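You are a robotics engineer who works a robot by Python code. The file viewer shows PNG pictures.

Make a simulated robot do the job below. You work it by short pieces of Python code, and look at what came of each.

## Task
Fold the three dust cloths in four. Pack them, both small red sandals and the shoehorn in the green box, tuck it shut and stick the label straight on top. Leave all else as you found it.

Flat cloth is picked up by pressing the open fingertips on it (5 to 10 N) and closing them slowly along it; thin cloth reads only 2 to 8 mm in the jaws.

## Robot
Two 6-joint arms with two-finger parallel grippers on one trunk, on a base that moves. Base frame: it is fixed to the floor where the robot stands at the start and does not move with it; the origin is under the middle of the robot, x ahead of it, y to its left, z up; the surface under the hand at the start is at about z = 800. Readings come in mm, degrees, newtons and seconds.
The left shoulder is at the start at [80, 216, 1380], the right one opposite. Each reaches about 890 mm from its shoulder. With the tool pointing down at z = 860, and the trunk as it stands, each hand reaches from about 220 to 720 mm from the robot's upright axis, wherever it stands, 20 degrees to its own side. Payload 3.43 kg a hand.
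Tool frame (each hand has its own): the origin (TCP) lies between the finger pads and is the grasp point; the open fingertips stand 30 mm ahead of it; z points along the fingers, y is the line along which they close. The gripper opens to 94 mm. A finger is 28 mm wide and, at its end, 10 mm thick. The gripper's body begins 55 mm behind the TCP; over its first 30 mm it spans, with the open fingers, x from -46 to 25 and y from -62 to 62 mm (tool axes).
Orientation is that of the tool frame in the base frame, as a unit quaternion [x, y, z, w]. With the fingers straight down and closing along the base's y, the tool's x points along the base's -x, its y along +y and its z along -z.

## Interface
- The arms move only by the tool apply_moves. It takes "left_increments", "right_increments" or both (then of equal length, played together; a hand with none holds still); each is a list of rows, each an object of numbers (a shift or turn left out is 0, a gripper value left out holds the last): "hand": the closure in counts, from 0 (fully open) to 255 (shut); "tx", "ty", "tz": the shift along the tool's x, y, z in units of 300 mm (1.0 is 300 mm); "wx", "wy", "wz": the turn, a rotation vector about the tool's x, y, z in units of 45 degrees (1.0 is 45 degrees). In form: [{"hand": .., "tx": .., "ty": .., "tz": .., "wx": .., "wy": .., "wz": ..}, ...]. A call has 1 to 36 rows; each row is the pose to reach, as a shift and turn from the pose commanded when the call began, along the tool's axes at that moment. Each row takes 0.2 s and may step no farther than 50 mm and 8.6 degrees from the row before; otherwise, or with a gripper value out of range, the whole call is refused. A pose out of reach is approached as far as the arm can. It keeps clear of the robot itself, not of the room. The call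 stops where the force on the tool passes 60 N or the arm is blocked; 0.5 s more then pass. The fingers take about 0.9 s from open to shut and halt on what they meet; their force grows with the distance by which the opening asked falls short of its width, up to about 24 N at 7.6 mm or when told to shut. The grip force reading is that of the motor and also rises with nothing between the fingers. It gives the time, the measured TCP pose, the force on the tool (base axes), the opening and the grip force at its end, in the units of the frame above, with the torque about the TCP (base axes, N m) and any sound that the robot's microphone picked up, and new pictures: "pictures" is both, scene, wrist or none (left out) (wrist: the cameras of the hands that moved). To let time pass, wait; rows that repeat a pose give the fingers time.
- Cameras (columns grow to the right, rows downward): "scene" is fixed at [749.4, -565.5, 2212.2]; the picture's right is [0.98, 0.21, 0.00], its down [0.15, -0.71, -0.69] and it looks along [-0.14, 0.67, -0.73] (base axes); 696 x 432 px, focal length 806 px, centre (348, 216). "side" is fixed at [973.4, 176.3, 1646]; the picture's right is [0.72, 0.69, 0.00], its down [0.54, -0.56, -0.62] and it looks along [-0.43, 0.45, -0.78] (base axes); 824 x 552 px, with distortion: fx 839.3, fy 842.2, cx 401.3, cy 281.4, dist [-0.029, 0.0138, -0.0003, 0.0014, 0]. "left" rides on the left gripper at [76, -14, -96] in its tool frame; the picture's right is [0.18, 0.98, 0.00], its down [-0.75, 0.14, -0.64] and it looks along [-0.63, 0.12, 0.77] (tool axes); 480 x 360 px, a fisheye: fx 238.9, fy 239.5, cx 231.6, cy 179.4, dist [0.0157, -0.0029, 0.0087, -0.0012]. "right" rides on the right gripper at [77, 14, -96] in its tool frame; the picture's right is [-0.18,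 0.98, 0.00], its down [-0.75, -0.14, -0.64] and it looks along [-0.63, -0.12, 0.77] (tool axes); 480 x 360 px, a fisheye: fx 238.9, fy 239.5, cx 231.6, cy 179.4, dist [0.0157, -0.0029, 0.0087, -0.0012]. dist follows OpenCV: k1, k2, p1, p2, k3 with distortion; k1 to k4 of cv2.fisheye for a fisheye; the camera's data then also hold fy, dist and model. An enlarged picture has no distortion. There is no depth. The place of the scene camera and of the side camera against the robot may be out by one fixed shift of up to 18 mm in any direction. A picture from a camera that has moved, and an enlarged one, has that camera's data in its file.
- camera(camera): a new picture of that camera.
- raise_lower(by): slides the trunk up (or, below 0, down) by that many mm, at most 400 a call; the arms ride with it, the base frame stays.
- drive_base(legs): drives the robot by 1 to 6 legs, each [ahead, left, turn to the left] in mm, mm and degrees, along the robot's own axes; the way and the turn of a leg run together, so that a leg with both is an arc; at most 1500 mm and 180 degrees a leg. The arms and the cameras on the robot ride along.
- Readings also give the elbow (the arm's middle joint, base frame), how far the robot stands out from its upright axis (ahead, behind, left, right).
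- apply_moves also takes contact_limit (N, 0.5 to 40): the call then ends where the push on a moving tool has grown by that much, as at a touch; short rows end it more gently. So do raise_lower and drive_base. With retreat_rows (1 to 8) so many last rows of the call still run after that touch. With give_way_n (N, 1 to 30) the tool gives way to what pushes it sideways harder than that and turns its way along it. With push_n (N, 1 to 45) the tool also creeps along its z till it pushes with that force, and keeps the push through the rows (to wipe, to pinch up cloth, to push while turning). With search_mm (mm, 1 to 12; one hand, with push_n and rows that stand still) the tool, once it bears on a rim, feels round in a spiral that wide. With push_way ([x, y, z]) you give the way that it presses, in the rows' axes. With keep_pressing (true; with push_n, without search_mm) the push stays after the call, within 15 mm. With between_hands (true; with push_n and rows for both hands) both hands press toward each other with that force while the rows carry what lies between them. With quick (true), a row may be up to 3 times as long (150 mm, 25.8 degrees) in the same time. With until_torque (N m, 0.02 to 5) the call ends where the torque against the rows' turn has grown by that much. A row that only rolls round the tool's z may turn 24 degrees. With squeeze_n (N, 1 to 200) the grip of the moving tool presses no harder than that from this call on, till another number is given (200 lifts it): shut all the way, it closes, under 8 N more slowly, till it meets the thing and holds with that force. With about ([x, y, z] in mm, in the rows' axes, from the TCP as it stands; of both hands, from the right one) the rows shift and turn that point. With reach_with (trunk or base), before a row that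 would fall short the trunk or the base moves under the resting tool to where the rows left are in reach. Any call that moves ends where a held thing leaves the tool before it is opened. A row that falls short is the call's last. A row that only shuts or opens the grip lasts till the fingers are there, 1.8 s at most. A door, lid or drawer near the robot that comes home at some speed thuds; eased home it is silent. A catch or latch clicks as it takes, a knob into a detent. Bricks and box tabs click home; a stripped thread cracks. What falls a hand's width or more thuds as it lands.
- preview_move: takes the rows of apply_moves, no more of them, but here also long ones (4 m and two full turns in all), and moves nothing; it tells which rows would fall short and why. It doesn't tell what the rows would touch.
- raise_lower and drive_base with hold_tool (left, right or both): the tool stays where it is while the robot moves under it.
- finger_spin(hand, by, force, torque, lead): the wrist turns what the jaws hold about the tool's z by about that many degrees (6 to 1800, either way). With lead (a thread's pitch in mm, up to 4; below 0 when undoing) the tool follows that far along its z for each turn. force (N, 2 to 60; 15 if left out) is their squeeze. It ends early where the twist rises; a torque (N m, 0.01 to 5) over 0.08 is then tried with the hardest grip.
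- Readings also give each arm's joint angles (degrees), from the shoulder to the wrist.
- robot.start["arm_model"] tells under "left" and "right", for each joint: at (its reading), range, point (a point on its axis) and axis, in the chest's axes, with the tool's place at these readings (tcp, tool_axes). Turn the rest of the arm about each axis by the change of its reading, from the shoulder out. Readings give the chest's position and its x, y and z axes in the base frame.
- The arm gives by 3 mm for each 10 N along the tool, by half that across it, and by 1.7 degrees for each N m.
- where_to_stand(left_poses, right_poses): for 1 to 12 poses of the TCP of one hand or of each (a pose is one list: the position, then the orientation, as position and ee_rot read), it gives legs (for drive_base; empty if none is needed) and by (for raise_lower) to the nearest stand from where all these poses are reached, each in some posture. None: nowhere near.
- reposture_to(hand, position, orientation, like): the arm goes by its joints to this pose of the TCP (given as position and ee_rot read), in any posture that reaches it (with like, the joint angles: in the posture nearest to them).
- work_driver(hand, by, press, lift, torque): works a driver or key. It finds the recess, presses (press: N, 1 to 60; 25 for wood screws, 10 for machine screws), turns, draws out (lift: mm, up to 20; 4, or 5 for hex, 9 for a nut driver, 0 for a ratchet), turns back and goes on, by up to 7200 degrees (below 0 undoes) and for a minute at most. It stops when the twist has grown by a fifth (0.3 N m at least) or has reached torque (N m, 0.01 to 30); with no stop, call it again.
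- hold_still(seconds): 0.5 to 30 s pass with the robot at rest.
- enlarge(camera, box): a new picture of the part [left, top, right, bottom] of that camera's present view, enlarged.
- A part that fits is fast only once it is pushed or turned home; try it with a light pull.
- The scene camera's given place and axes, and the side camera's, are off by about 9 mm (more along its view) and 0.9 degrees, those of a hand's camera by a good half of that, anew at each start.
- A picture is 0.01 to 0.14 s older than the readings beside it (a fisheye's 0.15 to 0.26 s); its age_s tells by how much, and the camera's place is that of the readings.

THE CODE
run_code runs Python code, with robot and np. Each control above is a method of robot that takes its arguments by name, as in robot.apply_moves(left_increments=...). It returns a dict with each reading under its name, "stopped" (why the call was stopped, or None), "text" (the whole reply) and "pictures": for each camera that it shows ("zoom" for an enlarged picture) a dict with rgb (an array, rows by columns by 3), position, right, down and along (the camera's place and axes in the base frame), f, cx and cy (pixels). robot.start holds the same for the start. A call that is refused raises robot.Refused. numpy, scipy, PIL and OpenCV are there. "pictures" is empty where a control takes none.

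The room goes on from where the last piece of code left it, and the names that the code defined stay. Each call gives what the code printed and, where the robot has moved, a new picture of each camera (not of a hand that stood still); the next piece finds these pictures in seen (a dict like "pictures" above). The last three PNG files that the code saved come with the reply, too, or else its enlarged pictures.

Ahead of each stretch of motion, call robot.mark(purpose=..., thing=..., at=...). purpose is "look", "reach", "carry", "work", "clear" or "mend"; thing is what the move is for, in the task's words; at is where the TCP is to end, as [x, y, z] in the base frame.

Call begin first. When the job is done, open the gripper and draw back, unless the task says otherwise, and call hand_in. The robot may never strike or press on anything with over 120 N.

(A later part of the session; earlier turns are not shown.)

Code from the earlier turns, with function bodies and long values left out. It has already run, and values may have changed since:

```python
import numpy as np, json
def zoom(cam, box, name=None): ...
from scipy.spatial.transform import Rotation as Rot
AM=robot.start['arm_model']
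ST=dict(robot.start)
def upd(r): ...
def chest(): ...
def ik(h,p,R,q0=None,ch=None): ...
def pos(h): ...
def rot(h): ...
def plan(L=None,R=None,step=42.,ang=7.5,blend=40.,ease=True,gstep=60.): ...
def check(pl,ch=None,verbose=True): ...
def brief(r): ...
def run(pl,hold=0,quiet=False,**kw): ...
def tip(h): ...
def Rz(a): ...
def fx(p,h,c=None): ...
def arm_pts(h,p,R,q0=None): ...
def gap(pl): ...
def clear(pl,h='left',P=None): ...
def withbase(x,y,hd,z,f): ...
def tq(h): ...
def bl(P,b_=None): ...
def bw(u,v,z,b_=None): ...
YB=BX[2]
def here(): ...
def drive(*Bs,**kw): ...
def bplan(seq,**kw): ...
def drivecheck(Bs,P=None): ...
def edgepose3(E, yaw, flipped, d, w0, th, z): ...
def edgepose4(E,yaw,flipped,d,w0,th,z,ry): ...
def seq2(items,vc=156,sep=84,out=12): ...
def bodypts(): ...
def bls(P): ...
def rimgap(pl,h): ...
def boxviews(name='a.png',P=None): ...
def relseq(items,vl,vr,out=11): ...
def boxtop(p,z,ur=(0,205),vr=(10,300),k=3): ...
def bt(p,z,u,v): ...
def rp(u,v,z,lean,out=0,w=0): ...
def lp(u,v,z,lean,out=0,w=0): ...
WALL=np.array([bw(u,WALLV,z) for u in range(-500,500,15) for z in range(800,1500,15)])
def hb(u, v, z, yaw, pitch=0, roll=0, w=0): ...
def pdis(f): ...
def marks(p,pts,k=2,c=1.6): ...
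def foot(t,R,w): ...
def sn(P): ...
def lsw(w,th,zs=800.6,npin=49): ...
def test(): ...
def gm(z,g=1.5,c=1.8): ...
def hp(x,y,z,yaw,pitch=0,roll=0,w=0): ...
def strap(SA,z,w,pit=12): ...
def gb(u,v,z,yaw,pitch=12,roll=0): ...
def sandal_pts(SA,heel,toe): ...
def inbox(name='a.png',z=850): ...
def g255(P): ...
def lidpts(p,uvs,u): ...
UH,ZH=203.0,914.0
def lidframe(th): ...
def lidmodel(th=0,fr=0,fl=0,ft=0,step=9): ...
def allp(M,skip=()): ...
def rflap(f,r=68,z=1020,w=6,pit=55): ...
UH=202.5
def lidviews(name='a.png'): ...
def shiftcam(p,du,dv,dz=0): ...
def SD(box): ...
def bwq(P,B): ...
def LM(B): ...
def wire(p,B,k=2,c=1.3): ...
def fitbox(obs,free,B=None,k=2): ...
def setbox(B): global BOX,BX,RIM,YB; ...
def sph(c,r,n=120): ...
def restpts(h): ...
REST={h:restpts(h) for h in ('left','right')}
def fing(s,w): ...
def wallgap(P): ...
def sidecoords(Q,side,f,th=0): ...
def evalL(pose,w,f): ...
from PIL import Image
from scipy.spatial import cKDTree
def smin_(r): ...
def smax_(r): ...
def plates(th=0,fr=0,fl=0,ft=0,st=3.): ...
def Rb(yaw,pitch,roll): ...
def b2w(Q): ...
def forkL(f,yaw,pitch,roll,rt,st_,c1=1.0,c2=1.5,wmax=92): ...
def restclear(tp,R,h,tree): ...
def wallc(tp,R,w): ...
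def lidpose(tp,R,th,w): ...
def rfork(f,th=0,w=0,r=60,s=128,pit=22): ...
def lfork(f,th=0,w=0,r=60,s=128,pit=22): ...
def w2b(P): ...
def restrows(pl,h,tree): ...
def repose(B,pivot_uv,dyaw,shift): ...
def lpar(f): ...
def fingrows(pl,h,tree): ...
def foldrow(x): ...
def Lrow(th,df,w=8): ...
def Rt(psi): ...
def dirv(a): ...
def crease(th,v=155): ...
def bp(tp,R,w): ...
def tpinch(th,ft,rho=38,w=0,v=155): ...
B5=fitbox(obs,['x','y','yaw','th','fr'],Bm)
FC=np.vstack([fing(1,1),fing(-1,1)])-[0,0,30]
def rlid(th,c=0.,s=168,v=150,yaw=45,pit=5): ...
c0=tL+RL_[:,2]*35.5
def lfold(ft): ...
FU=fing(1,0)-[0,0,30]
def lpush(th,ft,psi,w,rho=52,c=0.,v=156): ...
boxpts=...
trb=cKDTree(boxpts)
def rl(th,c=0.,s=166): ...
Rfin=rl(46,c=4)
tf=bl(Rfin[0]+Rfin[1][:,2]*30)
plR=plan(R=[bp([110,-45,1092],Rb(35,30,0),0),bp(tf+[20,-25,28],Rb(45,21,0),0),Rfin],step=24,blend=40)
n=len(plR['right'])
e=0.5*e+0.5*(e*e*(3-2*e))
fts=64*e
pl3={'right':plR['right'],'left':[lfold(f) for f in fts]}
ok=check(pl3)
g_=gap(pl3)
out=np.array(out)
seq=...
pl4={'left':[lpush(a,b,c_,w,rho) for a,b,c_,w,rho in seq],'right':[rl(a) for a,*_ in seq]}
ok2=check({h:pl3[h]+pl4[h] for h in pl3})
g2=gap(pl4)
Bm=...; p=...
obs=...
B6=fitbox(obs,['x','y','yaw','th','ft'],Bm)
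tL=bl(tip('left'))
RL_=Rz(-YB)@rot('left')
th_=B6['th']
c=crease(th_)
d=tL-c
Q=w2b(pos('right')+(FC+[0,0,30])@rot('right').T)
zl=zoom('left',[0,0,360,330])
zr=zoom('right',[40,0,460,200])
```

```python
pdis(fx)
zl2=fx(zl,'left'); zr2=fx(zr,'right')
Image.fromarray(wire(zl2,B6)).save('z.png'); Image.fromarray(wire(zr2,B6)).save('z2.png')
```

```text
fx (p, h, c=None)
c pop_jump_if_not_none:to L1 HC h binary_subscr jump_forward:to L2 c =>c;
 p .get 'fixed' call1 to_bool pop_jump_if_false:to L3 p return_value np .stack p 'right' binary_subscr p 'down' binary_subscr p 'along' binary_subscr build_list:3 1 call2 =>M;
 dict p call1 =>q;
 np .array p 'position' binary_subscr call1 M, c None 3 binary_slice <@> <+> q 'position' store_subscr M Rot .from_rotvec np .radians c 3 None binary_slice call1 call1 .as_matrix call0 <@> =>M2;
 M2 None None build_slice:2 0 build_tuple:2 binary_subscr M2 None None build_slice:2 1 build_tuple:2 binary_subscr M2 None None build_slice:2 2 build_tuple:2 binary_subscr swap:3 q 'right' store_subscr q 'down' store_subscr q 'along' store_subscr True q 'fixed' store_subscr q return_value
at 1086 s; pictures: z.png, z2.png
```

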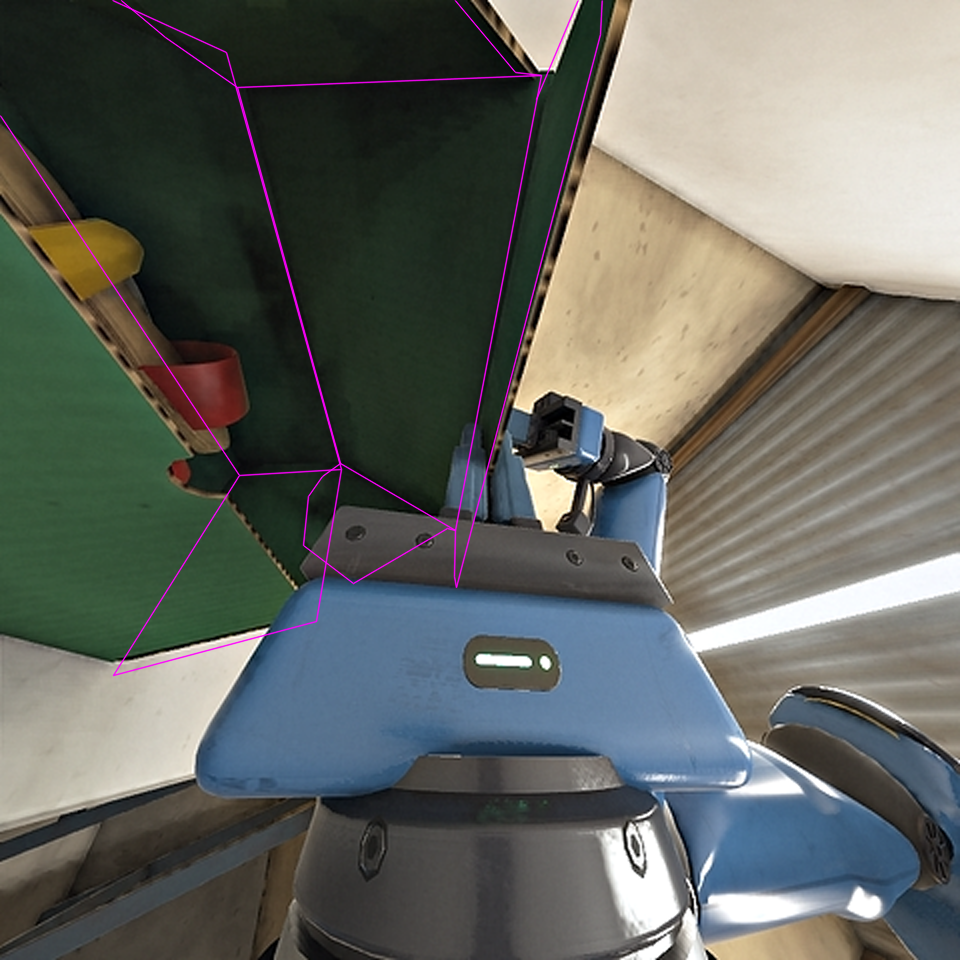

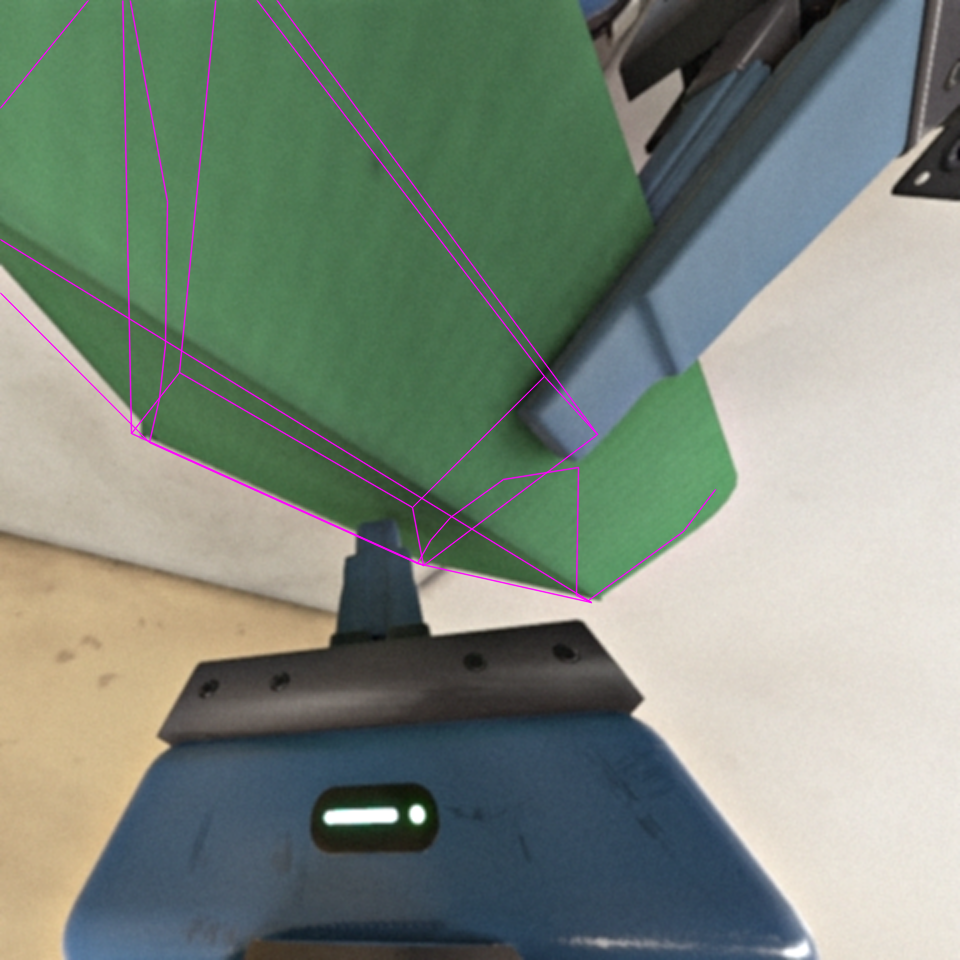

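```python
LT=200.5
seq=[(47.7,60,108,14,35),(47.7,60,107,28,40),(47.7,61,105,42,45),(47.7,63,102,55,48),(47.7,67,99,60,48),(47.7,73,95,60,48),(48,80,89,58,48),(48.3,87,83,56,48),(48.6,93,77,53,48),(49,99,71,50,48),(49.6,103,66,46,48),(50,105,64,44,48)]
pl4={'left':[lpush(a,b,c_,w,rho) for a,b,c_,w,rho in seq],'right':[rl(a,c=c__) for (a,*_),c__ in zip(seq,[2,1,0.5]+[0]*20)]}
ok=check(pl4); g2=gap(pl4)
print(np.round(pl4['left'][0][0]-pos('left'),1),np.round(pl4['right'][0][0]-pos('right'),1))
print(np.round([np.linalg.norm(a[0]-b[0]) for a,b in zip(pl4['left'],pl4['left'][1:])]))
if ok and g2>15:
    robot.mark(purpose='work',thing='front tuck flap of the green box, folded under',at=[float(x) for x in pl4['left'][-1][0]])
    r=run(pl4)
    Bm=dict(B6); Bm.update(th=50,ft=105)
    p=SD([130,70,640,530]); Image.fromarray(wire(p,Bm)).save('w.png')
```

```text
left 12 rows; worst ik err 0.0 
   qmin [ -47.45  -20.26    0.     83.38 -140.45  -47.75  -38.51] qmax [-43.65 -13.46   0.   110.03 -44.7  -32.31  50.82] 
   qend [-44.12 -18.95   0.   110.03 -44.7  -39.56 -38.51]
right 12 rows; worst ik err 0.0 
   qmin [ -21.82   14.65    0.    105.47    2.59 -104.44   -8.35] qmax [ -21.34   15.56    0.    105.57    2.79 -103.89   -7.97] 
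   qend [ -21.82   14.65    0.    105.57    2.59 -103.89   -7.97]
least gap between arms 38 (parts 7,7) at row 0
[ 8.1  1.4 -3.9] [ 1.6  2.9 -2.9]
[ 8. 16.  9.  4.  3.  2.  1.  1.  2.  1.  2.]
t=1089.3 stopped=None
  left [478.2, 548.8, 989.6] F [-2.1, 0.6, 5.0] open 43.2 grip 0.4
  right [577.3, 540.2, 1055.9] F [0.7, 0.2, 1.7] open 0.0 grip 18.2
at 1089 s; pictures: scene, right, left, side, w.png
```

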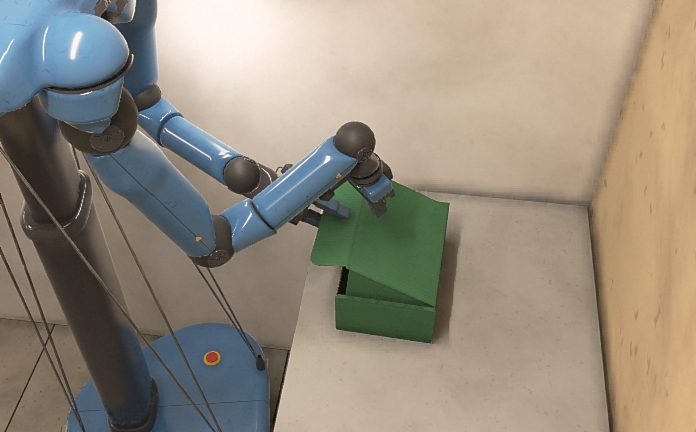

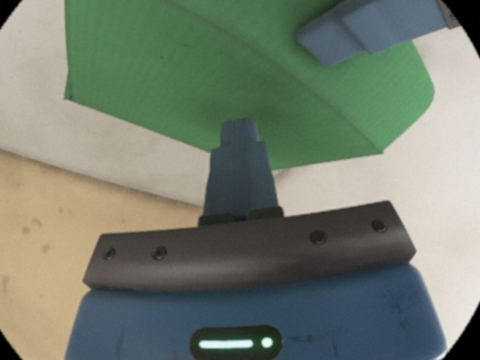

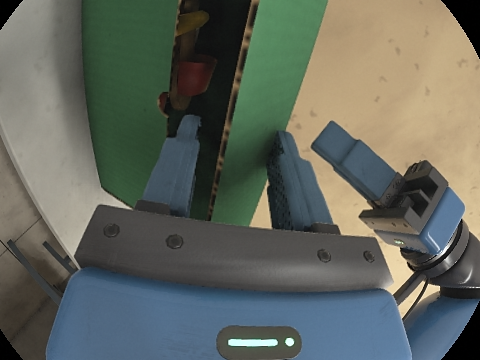

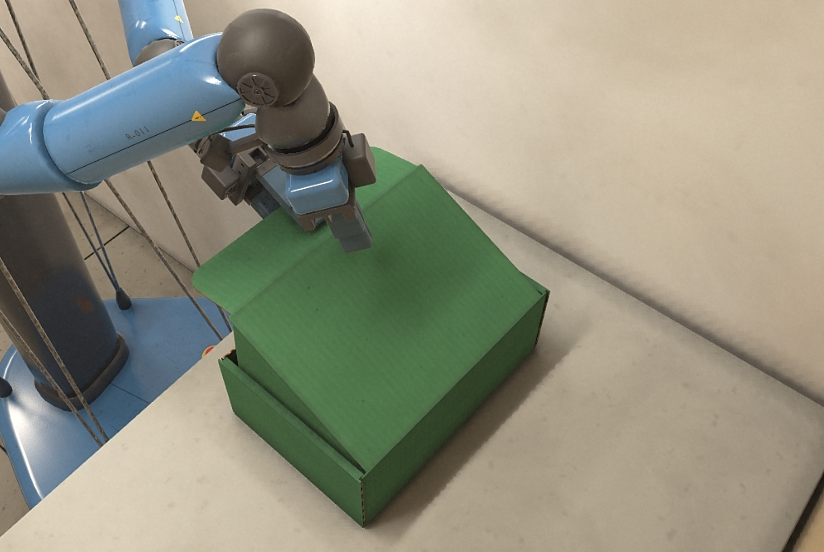

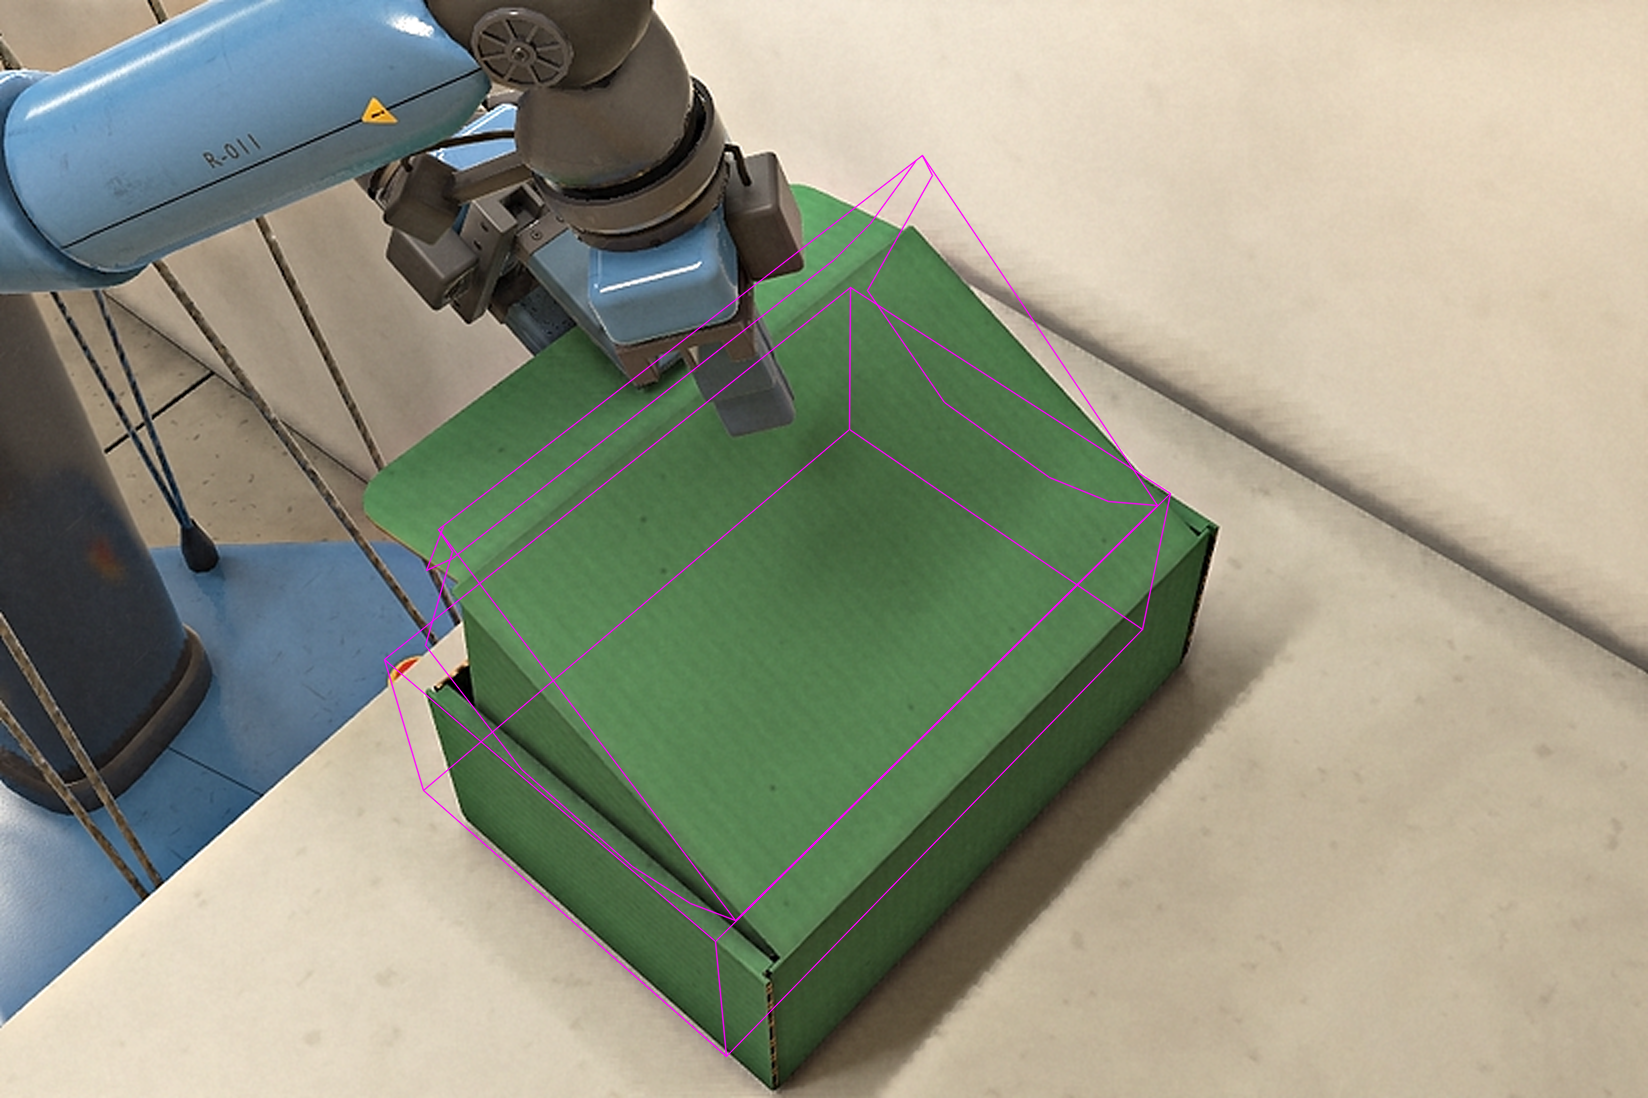

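```python
obs=[(p,'brb',(777,1090)),(p,'blb',(1182,664)),(p,'blt',(1217,528)),(p,'brt',(768,975)),(p,'frb',(464,818)),(p,'frt',(427,691)),(p,'Rc',(452,586)),(p,'Lc',(913,227)),(p,'TR2',(376,476)),(p,'TR1',(372,520))]
Bm.update(th=62,ft=48)
B7=fitbox(obs,['x','y','yaw','th','ft'],Bm); setbox(B7)
RL_=Rz(-YB)@rot('left'); tL=bl(tip('left')); print(tL,'psi',np.degrees(np.arctan2(RL_[0,2],-RL_[2,2])))
up=tL+RL_[:,1]*43.2/2; c=crease(B7['th']); d=up-c; print('upper pad tip',up,'crease',c,'rho',np.hypot(d[0],d[2]),'phi',np.degrees(np.arctan2(-d[0],d[2])))
Image.fromarray(wire(p,B7)).save('w.png')
zl=fx(zoom('left',[60,0,400,260]),'left'); zr=fx(zoom('right',[40,0,460,200]),'right')
Image.fromarray(np.hstack([wire(zl,B7),wire(zr,B7)])).save('z.png'); print(bw(101,154,800))
```

```text
{'x': 519.6, 'y': 396.2, 'yaw': 1.3, 'th': 66.0, 'fr': 89.0, 'fl': 90.0, 'ft': 29.3} res px [3.4 4.3 3.4 2.3 1.1 0.8 3.8 2.2 0.8 0.3]
[-10.74 153.4  976.92] psi 64.99574986978097
upper pad tip [ -1.61 153.48 996.49] crease [ 19.27 155.   995.4 ] rho 20.902553703456146 phi 86.98601879826163
[617.08 552.52 800.  ]
at 1089 s; pictures: w.png, z.png
```

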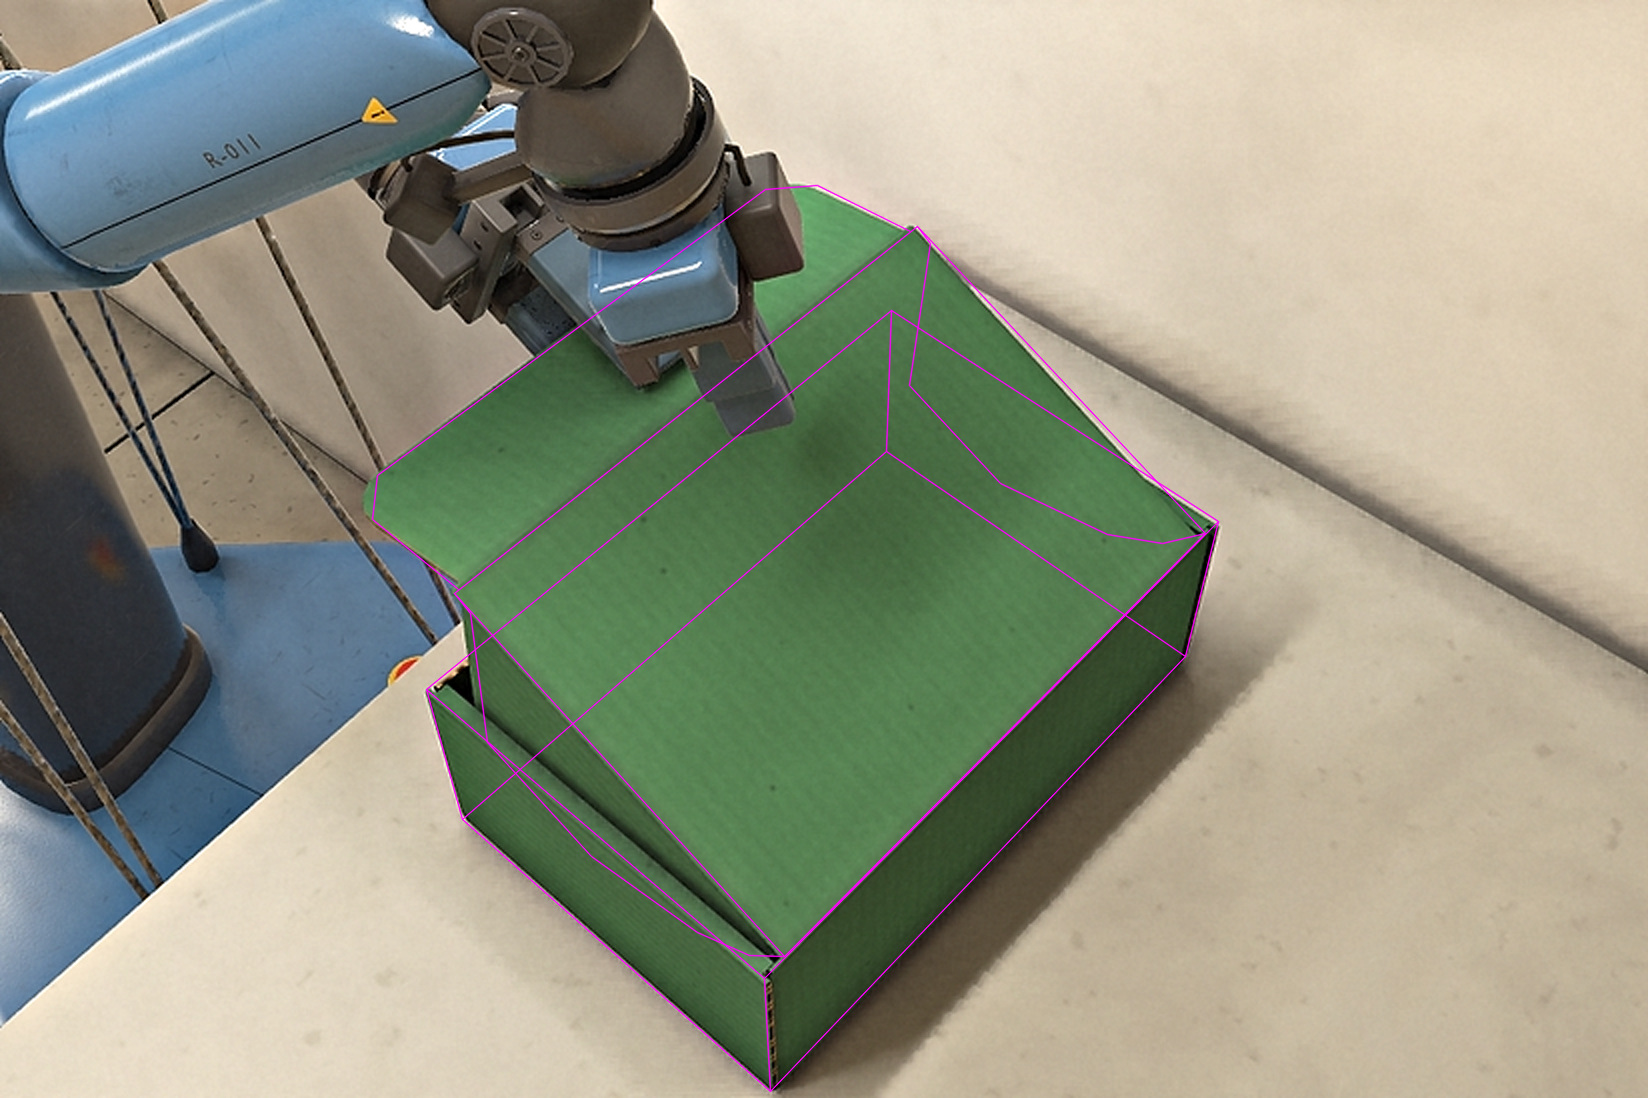

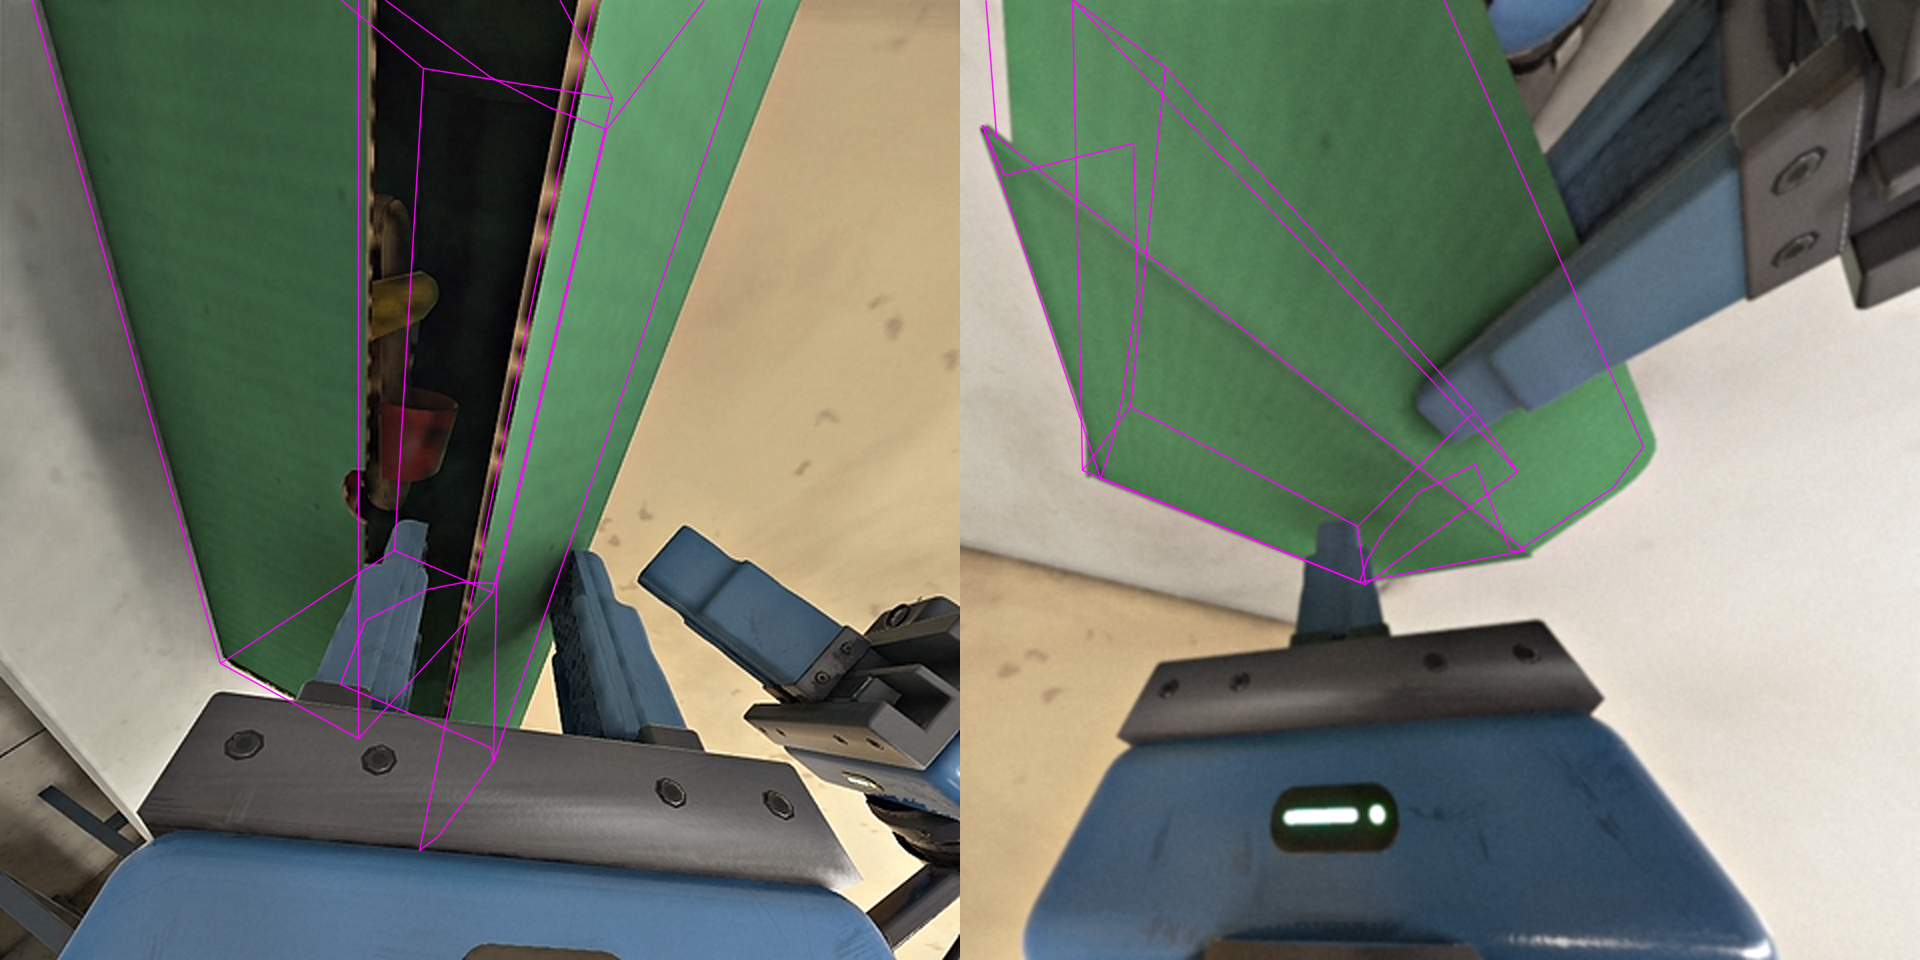

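```python
pdis(withbase); pdis(chest); pdis(arm_pts)
print(chest()[0], ST['right_joint angles'], ST['left_joint angles'])
print(AM['right']['range'])
```

```text
withbase (x, y, hd, z, f)
list ST 'chest position' binary_subscr call1 ST 'chest axes' binary_subscr get_iter v swap:2 build_list:0 swap:2 get_iter for_iter:to L2 =>v;
 list v call1 list_append:2 jump_backward:to L1 end_for pop_top =>o2;
 =>v;
 =>o1;
 mkch x, y hd, z call4 unpack_sequence:2 =>c, R;
 list c call1 ST 'chest position' store_subscr R .T get_iter v swap:2 build_list:0 swap:2 get_iter for_iter:to L4 =>v;
 list v call1 list_append:2 jump_backward:to L3 end_for pop_top swap:2 =>v;
 ST 'chest axes' store_subscr f call0 o1, o2 swap:2 ST 'chest position' store_subscr ST 'chest axes' store_subscr return_value swap:2 pop_top swap:2 =>v;
 reraise:0 swap:2 pop_top swap:2 =>v;
 reraise:0 push_exc_info o1, o2 swap:2 ST 'chest position' store_subscr ST 'chest axes' store_subscr reraise:0 copy:3 pop_except reraise:1

chest ()
np .array ST 'chest position' binary_subscr call1 np .array ST 'chest axes' binary_subscr call1 .T build_tuple:2 return_value

arm_pts (h, p, R, q0=None)
ik h, p R, q0 call4 unpack_sequence:2 =>q, e;
 chest call0 unpack_sequence:2 =>cp, cR;
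 fk_chest h, q True call3 2 binary_subscr cR .T <@> cp <+> =>P, P;
 1 binary_subscr P 3 binary_subscr P 5 binary_subscr build_tuple:3 return_value

[  67.7  427.6 1464.6] [-21.7, 14.9, 0.0, 105.4, 3.0, -104.3, -8.1] [-44.2, -19.1, 0.0, 109.7, -46.3, -38.5, -36.8]
[[-107.0, 107.0], [-66.0, 124.0], [0.0, 0.0], [2.0, 147.0], [-164.0, 164.0], [-115.0, 115.0], [-172.0, 172.0]]
at 1089 s; pictures: none, as the robot has not moved
```

```python
def boxbody():
    P=[]
    for u in (0.5,202.5): P+=[[u,v,z] for v in np.arange(0,309,6.) for z in np.arange(800,914,7.)]
    for v in (0,308): P+=[[u,v,z] for u in np.arange(0,203,6.) for z in np.arange(800,914,7.)]
    return np.array(P)
BB=boxbody()
def obst(th,ft): return np.vstack(list(plates(th,90,90,ft,st=5).values())+[BB])
O42=obst(40,83); T42=cKDTree(O42); O42w=b2w(O42)
def brace(yaw,pit,lean,c=0.,v=150,z=888):
    R=Rot.from_euler('y',lean,degrees=True).as_matrix()@Rb(yaw,pit,0)
    Q=FC@R.T; Q=Q+[0,0,z]; m=Q[:,2]<912; i=np.argmin(np.where(m,Q[:,0],1e3))
    return np.array([204+c-Q[i,0],v-Q[i,1],z]),R
import io,contextlib
def quiet(f,*a,**k):
    with contextlib.redirect_stdout(io.StringIO()): return f(*a,**k)
res=[]
X,Y,HD=68.3,427.8,15.7
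for dz in (0,-80,-160):
  for yaw in (45,70,90):
    for pit in (5,18,30):
      for lean in (0,8,16,24):
        tp,R=brace(yaw,pit,lean); ps=bp(tp,R,0)
        rc=restclear(tp,R,'right',T42)
        if rc<12: continue
        def f():
            q,e=ik('right',ps[0],ps[1]); return q,e,quiet(clear,{'right':[ps]},'right',O42w[O42[:,2]>950])
        q,e,c_=withbase(X,Y,HD,1464.6+dz,f)
        if e<1: res.append((dz,yaw,pit,lean,rc,c_,q[3],q[5],q[6]))
print('dz yaw pit lean body arm elbow wristpitch roll')
for x in res: print(np.round(x))
```

```text
dz yaw pit lean body arm elbow wristpitch roll
[-80.  45.   5.   8.  17.  21.  20. -80. -19.]
[-160.   45.    5.    8.   17.    1.   45. -100.  -17.]
[-160.   45.    5.   16.   27.   31.   20.  -94.  -19.]
[-160.   45.   18.   24.   23.    3.   41. -100.  -17.]
[-160.   70.    5.    8.   13.    9.   41.  -99.  -42.]
[-160.   70.   18.   16.   16.   -4.   44.  -98.  -43.]
[-160.   70.   18.   24.   27.   31.   21.  -94.  -46.]
[-160.   70.   30.   24.   15.  -10.   44.  -96.  -42.]
[-160.   90.    5.    8.   15.   11.   37.  -98.  -62.]
[-160.   90.   18.   16.   19.   20.   28.  -95.  -65.]
at 1089 s; pictures: none, as the robot has not moved
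```

```python
pdis(drive); pdis(drivecheck); pdis(here)
print({k:v for k,v in ST.items() if 'stand' in k or 'base' in k})
LT=200.
Lseq=[tpinch(66,29,rho=33),tpinch(56,55,rho=33),tpinch(48,72,rho=33),tpinch(42,82,rho=33),lpush(42,82,116,56,48),lpush(44,90,100,56,48),lpush(52,93,75,50,48),lpush(58,97,62,40,48),lpush(64,105,60,0,48),lpush(71,104,60,0,48)]
BR={(y_,p_,l_):brace(y_,p_,l_) for y_,p_,l_ in ((45,5,10),(45,5,16),(45,12,18),(65,12,14),(65,12,20))}
for st in ((68.3,427.8,35),(120,400,30),(150,390,30),(150,390,40),(190,370,30),(190,370,40)):
    def f():
        o=[]
        for k_,(tp,R) in BR.items():
            ps=bp(tp,R,0); q,e=ik('right',ps[0],ps[1]); o.append((k_,round(e),round(q[3]),round(q[5]),round(quiet(clear,{'right':[ps]},'right',O42w[O42[:,2]>950]))))
        q=np.array(ST['left_joint angles']); Q=[];E=0
        for ps in Lseq:
            q,e=ik('left',ps[0],ps[1],q); Q.append(q); E=max(E,e)
        Q=np.array(Q)
        return o,round(E),Q.min(0).round(),Q.max(0).round(),round(quiet(clear,{'left':Lseq},'left',WALL))
    o=withbase(*st,1464.6,f); print(st); print('  ',o[0]); print('  ',o[1:])
```

```text
drive (*Bs, **kw)
here call0 =>B;
 build_list:0 =>ls;
 Bs get_iter for_iter:to L2 =>b_, ls;
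 .append leg B, b_ call2 call1 pop_top b_ =>B;
 jump_backward:to L1 end_for pop_top upd robot .drive_base () 'legs' ls build_map:1 kw dict_merge:1 call1 call1 =>r;
 brief r call1 pop_top print 'base' r 'robot x, y, heading' binary_subscr 'chest' r 'chest position' binary_subscr call4 pop_top r return_value

drivecheck (Bs, P=None)
P pop_jump_if_not_none:to L1 LID jump_forward:to L2 P =>P;
 here call0 =>B, B;
 =>B00;
 (1000000000.0,) =>worst;
 ('left', 'right') get_iter h k a b r_ swap:6 build_list:0 swap:2 get_iter for_iter:to L6 =>h;
 enumerate capsules h pos h call1 rot h call1 call3 call1 get_iter get_iter for_iter:to L5 unpack_sequence:2 =>k;
 unpack_sequence:3 =>a, b;
 =>r_, h;
 k, a b, r_ build_tuple:5 list_append:3 jump_backward:to L4 end_for pop_top jump_backward:to L3 end_for pop_top =>C;
 =>b;
 =>a;
 =>k;
 =>h;
 =>r_;
 Bs get_iter extended_arg:1 for_iter:to L12 =>b_;
 leg B, b_ call2 =>lg;
 np .linspace 0 1 15 call3 get_iter for_iter:to L11 =>f;
 along B, lg f call3 =>Bf;
 C get_iter for_iter:to L10 unpack_sequence:5 =>h, k;
 =>a, b;
 =>r_;
 rel a np .eye 3 call1 B00, Bf call4 0 binary_subscr =>a2;
 rel b np .eye 3 call1 B00, Bf call4 0 binary_subscr =>b2;
 np .clip P, a2 <-> b2 a2 <-> <@> b2 a2 <-> b2 a2 <-> <@> </> 0 1 call3 =>t;
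 min worst np .linalg .norm P, a2 <-> t None None build_slice:2 None build_tuple:2 binary_subscr b2 a2 <-> <*> <-> 1 ('axis',) call2 .min call0 r_ <-> h, k tuple np .round Bf call1 call1 build_tuple:4 call2 =>worst;
 jump_backward:to L9 end_for pop_top jump_backward:to L8 end_for pop_top b_ =>B;
 extended_arg:1 jump_backward:to L7 end_for pop_top print worst call1 pop_top worst 0 binary_subscr return_value swap:2 pop_top swap:6 =>r_;
 =>b;
 =>a;
 =>k;
 =>h;
 reraise:0

here ()
ST 'chest position' binary_subscr =>c;
 ST 'chest axes' binary_subscr 0 binary_subscr =>a, c;
 0 binary_subscr c 1 binary_subscr float np .degrees np .arctan2 a 1 binary_subscr a 0 binary_subscr call2 call1 call1 build_tuple:3 return_value

{'stands out': [550.0, 370.0, 370.0, 370.0]}
(68.3, 427.8, 35)
   [((45, 5, 10), 0, 44, -86, 22), ((45, 5, 16), 0, 26, -83, 31), ((45, 12, 18), 0, 41, -86, 26), ((65, 12, 14), 0, 41, -85, 21), ((65, 12, 20), 0, 25, -82, 28)]
   (2, array([ -57.,   -8.,    0.,   41., -164.,  -70.,  -55.]), array([-52.,  14.,   0.,  96., -30., -23.,  74.]), 99)
(120, 400, 30)
   [((45, 5, 10), 0, 51, -89, 22), ((45, 5, 16), 0, 38, -88, 31), ((45, 12, 18), 0, 49, -88, 26), ((65, 12, 14), 0, 49, -87, 21), ((65, 12, 20), 0, 39, -87, 28)]
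   (1, array([ -53.,  -19.,    0.,   61., -164.,  -66.,  -54.]), array([-46.,  -0.,   0., 107., -31., -23.,  73.]), 95)
(150, 390, 30)
   [((45, 5, 10), 0, 58, -92, 22), ((45, 5, 16), 0, 49, -93, 31), ((45, 12, 18), 0, 58, -91, 26), ((65, 12, 14), 0, 58, -90, 21), ((65, 12, 20), 0, 50, -91, 28)]
   (2, array([ -54.,  -24.,    0.,   66., -164.,  -65.,  -52.]), array([-46.,  -6.,   0., 110., -32., -22.,  73.]), 93)
(150, 390, 40)
   [((45, 5, 10), 0, 70, -96, 19), ((45, 5, 16), 0, 63, -99, 29), ((45, 12, 18), 0, 69, -96, 19), ((65, 12, 14), 0, 70, -94, 18), ((65, 12, 20), 0, 64, -97, 25)]
   (12, array([ -57.,  -19.,    0.,   61., -164.,  -65.,  -62.]), array([-53.,  -0.,   0., 106., -24., -18.,  75.]), 123)
(190, 370, 30)
   [((45, 5, 10), 0, 65, -94, 22), ((45, 5, 16), 0, 58, -96, 31), ((45, 12, 18), 0, 65, -93, 26), ((65, 12, 14), 0, 65, -91, 21), ((65, 12, 20), 0, 59, -94, 28)]
   (7, array([ -54.,  -30.,    0.,   73., -164.,  -65.,  -53.]), array([-44., -12.,   0., 114., -31., -20.,  75.]), 100)
(190, 370, 40)
   [((45, 5, 10), 0, 76, -98, 13), ((45, 5, 16), 0, 70, -100, 20), ((45, 12, 18), 0, 76, -97, 13), ((65, 12, 14), 0, 76, -95, 12), ((65, 12, 20), 0, 71, -98, 18)]
   (16, array([ -55.,  -25.,    0.,   69., -164.,  -64.,  -65.]), array([-51.,  -7.,   0., 111., -21., -14.,  75.]), 137)
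at 1089 s; pictures: none, as the robot has not moved
```

```python
O54=obst(53,35); T54=cKDTree(O54); O54w=b2w(O54)
res=[]
for dz in (0,-50,-100):
  for yaw in (30,45,60,75,90):
    for pit in (10,18,26,34):
      for lean in (0,6,12,18):
        tp,R=brace(yaw,pit,lean,z=892); ps=bp(tp,R,0)
        rc=restclear(tp,R,'right',T54)
        if rc<12: continue
        def f():
            q,e=ik('right',ps[0],ps[1]); return q,e,quiet(clear,{'right':[ps]},'right',O54w[O54[:,2]>950])
        q,e,c_=withbase(X,Y,HD,1464.6+dz,f)
        if e<1 and c_>8 and q[3]>22: res.append((dz,yaw,pit,lean,rc,c_,q[3],q[5],q[6]))
print('dz yaw pit lean body arm elbow wristpitch roll')
for x in res: print(np.round(x))
```

```text
dz yaw pit lean body arm elbow wristpitch roll
[  0.  30.  18.  12.  16.  17.  25. -66.  -5.]
[  0.  45.  10.   0.  18.  20.  28. -65. -19.]
[  0.  45.  18.   6.  14.  15.  33. -65. -22.]
[-50.  30.  10.   6.  21.  22.  40. -81.  -3.]
[-50.  30.  18.  12.  16.  17.  45. -81.  -3.]
[-50.  30.  18.  18.  30.  31.  32. -80.  -5.]
[-50.  45.  10.   0.  18.  20.  46. -79. -18.]
[-50.  45.  10.   6.  24.  28.  37. -80. -18.]
[-50.  45.  18.   6.  14.  15.  50. -78. -20.]
[-50.  45.  18.  12.  22.  24.  42. -80. -20.]
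[-50.  45.  18.  18.  35.  37.  24. -77. -22.]
[-50.  45.  26.  18.  16.  17.  44. -79. -21.]
[-50.  60.  10.   0.  16.  20.  43. -78. -34.]
[-50.  60.  10.   6.  22.  25.  34. -80. -35.]
[-50.  60.  18.   6.  19.  24.  44. -77. -37.]
[-50.  60.  18.  12.  25.  29.  36. -79. -37.]
[-50.  60.  26.  12.  17.  18.  44. -76. -39.]
[-50.  60.  26.  18.  24.  25.  33. -77. -39.]
[-50.  75.  10.   0.  17.  18.  38. -78. -49.]
[-50.  75.  10.   6.  22.  23.  27. -78. -51.]
[-50.  75.  18.   6.  20.  23.  35. -77. -53.]
[-50.  75.  26.   6.  13.  18.  43. -75. -56.]
[-50.  75.  26.  12.  22.  26.  29. -75. -58.]
[-50.  90.  10.   0.  19.  18.  33. -78. -65.]
[-50.  90.  18.   0.  14.  15.  40. -78. -69.]
[-50.  90.  26.   6.  16.  19.  26. -74. -75.]
[-100.   30.   10.    6.   21.   22.   52.  -91.   -2.]
[-100.   30.   10.   12.   35.   36.   41.  -91.   -3.]
[-100.   30.   18.   12.   16.   17.   56.  -90.   -2.]
[-100.   30.   18.   18.   30.   31.   47.  -92.   -3.]
[-100.   45.   10.    0.   18.   20.   57.  -88.  -18.]
[-100.   45.   10.    6.   24.   28.   50.  -91.  -17.]
[-100.   45.   10.   12.   34.   37.   38.  -90.  -19.]
[-100.   45.   18.    6.   14.   15.   59.  -87.  -19.]
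[-100.   45.   18.   12.   22.   24.   53.  -90.  -18.]
[-100.   45.   18.   18.   35.   37.   43.  -91.  -19.]
[-100.   45.   26.   18.   16.   17.   55.  -88.  -18.]
[-100.   60.   10.    0.   16.   20.   54.  -88.  -33.]
[-100.   60.   10.    6.   22.   25.   48.  -91.  -33.]
[-100.   60.   10.   12.   33.   35.   33.  -89.  -34.]
[-100.   60.   18.    6.   19.   24.   55.  -87.  -34.]
[-100.   60.   18.   12.   25.   29.   49.  -90.  -34.]
[-100.   60.   18.   18.   35.   38.   35.  -89.  -35.]
[-100.   60.   26.   12.   17.   18.   55.  -86.  -35.]
[-100.   60.   26.   18.   24.   25.   48.  -88.  -35.]
[-100.   75.   10.    0.   17.   18.   50.  -88.  -48.]
[-100.   75.   10.    6.   22.   23.   44.  -91.  -48.]
[-100.   75.   10.   12.   33.   33.   25.  -87.  -50.]
[-100.   75.   18.    6.   20.   23.   49.  -88.  -50.]
[-100.   75.   18.   12.   26.   29.   41.  -90.  -51.]
[-100.   75.   26.    6.   13.   18.   55.  -85.  -52.]
[-100.   75.   26.   12.   22.   26.   46.  -86.  -52.]
[-100.   75.   26.   18.   30.   35.   32.  -85.  -53.]
[-100.   75.   34.   18.   16.   23.   41.  -84.  -54.]
[-100.   90.   10.    0.   19.   18.   47.  -89.  -63.]
[-100.   90.   10.    6.   25.   23.   39.  -90.  -64.]
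[-100.   90.   18.    0.   14.   15.   52.  -88.  -66.]
[-100.   90.   18.    6.   23.   24.   40.  -88.  -66.]
[-100.   90.   26.    6.   16.   19.   44.  -86.  -68.]
[-100.   90.   26.   12.   24.   27.   30.  -85.  -70.]
[-100.   90.   34.   12.   17.   22.   34.  -84.  -72.]
at 1089 s; pictures: none, as the robot has not moved
```

```python
Lseq=[lpush(a,b,c_,w,rho) for a,b,c_,w,rho in [(60,30,64,60,55),(61,50,64,66,55),(62,70,63,66,53),(63,90,61,66,51),(64.5,105,60,66,50),(71.5,104.5,60,66,50)]]
tpb,Rbr=brace(45,11,3,c=10,z=892)
def f():
    return check({'left':Lseq,'right':[bp(tpb,Rbr,0)]}), clear({'left':Lseq},'left',WALL), gap({'left':Lseq,'right':[bp(tpb,Rbr,0)]*6})
print(withbase(X,Y,HD,1394.6,f))
robot.mark(purpose='mend',thing='green box, to be braced at its back wall',at=[float(x) for x in bp(tpb,Rbr,0)[0]])
r=upd(robot.raise_lower(by=-70,hold_tool='both')); brief(r); print(chest()[0])
```

```text
left 6 rows; worst ik err 0.0 
   qmin [-47.35 -23.18   0.   109.48 -40.95 -51.91 -48.05] qmax [-42.65 -18.16   0.   127.57 -35.79 -41.36 -43.45] 
   qend [-43.05 -18.43   0.   109.48 -38.95 -41.36 -43.45]
right 1 rows; worst ik err 0.0 
   qmin [-12.12  45.22   0.    43.94   4.84 -81.42 -18.69] qmax [-12.12  45.22   0.    43.94   4.84 -81.42 -18.69] 
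   qend [-12.12  45.22   0.    43.94   4.84 -81.42 -18.69]
left arm to obstacle: 41 (part 0, row 1)
least gap between arms 110 (parts 3,0) at row 0
(True, np.float64(40.79982187020431), np.float64(110.01353747890548))
t=1090.7 stopped=None
  left [478.6, 549.0, 989.9] F [-0.1, 1.7, 2.1] open 43.2 grip 0.4
  right [577.6, 540.3, 1056.4] F [-0.5, -1.7, 0.0] open 0.0 grip 18.8
[  68.4  427.8 1403.6]
at 1091 s; pictures: scene, side
```

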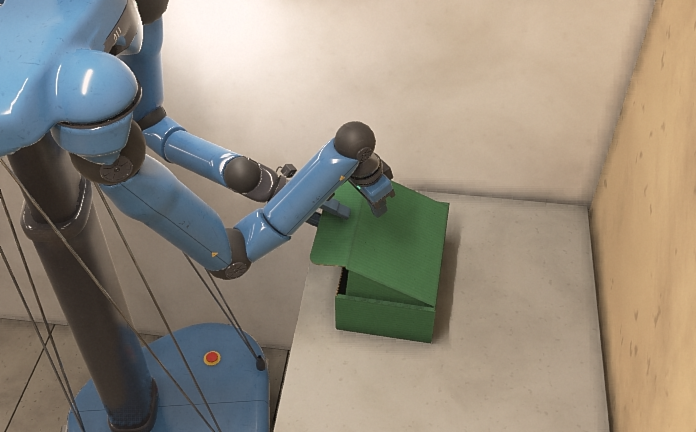

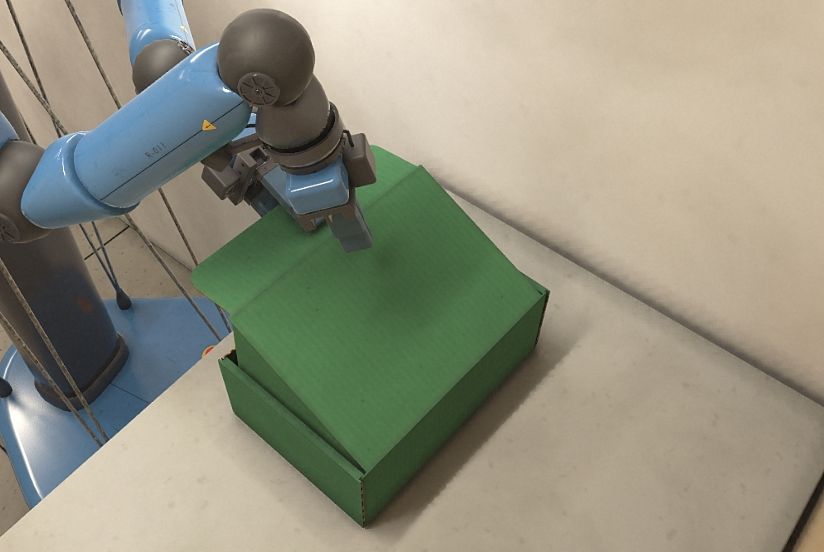

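```python
tpb,Rbr=brace(45,11,3,c=4,z=892)
mid=lpush(61,28,65,50,30,c=2)
pl5=plan(L=[mid,lpush(60,29,64,58,48,c=1),lpush(60,29,64,60,56)],R=[bp([190,148,985],Rbr,0),bp(tpb+[4,0,38],Rbr,0),bp(tpb,Rbr,0)],step=28,blend=25)
ok=check(pl5); g_=gap(pl5); c_=clear(pl5,'left',WALL)
T58=cKDTree(obst(57,30)); a_=restrows(pl5,'right',T58); b_=fingrows(pl5,'right',T58); print(a_,b_)
if ok and g_>15 and c_>20 and a_.min()>10:
    r=run(pl5)
    Bm=dict(B7); Bm.update(th=60,ft=29)
    p=SD([150,110,660,550]); Image.fromarray(wire(p,Bm)).save('w.png')
```

```text
left 10 rows; worst ik err 0.0 
   qmin [-47.49 -23.1    0.   121.12 -39.35 -50.8  -49.67] qmax [-44.23 -19.07   0.   126.35 -37.13 -47.62 -46.63] 
   qend [-47.49 -23.1    0.   126.35 -39.35 -50.8  -46.63]
right 10 rows; worst ik err 0.0 
   qmin [ -20.7    20.99    0.     44.62    3.51 -113.62  -18.47] qmax [-12.35  44.     0.   108.01   4.81 -80.86  -8.3 ] 
   qend [-12.41  44.     0.    44.62   4.81 -80.86 -18.47]
least gap between arms 69 (parts 4,4) at row 0
left arm to obstacle: 41 (part 0, row 9)
[74. 68. 64. 70. 78. 78. 71. 60. 39. 28.] [11. 18. 24. 31. 36. 36. 28. 18. 11.  2.]
t=1093.2 stopped=None
  left [449.7, 550.7, 1002.5] F [0.6, 1.5, 1.4] open 61.2 grip 0.6
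  right [745.0, 549.4, 920.7] F [2.3, -0.5, -0.6] open 0.0 grip 18.2
at 1093 s; pictures: scene, right, left, side, w.png
```

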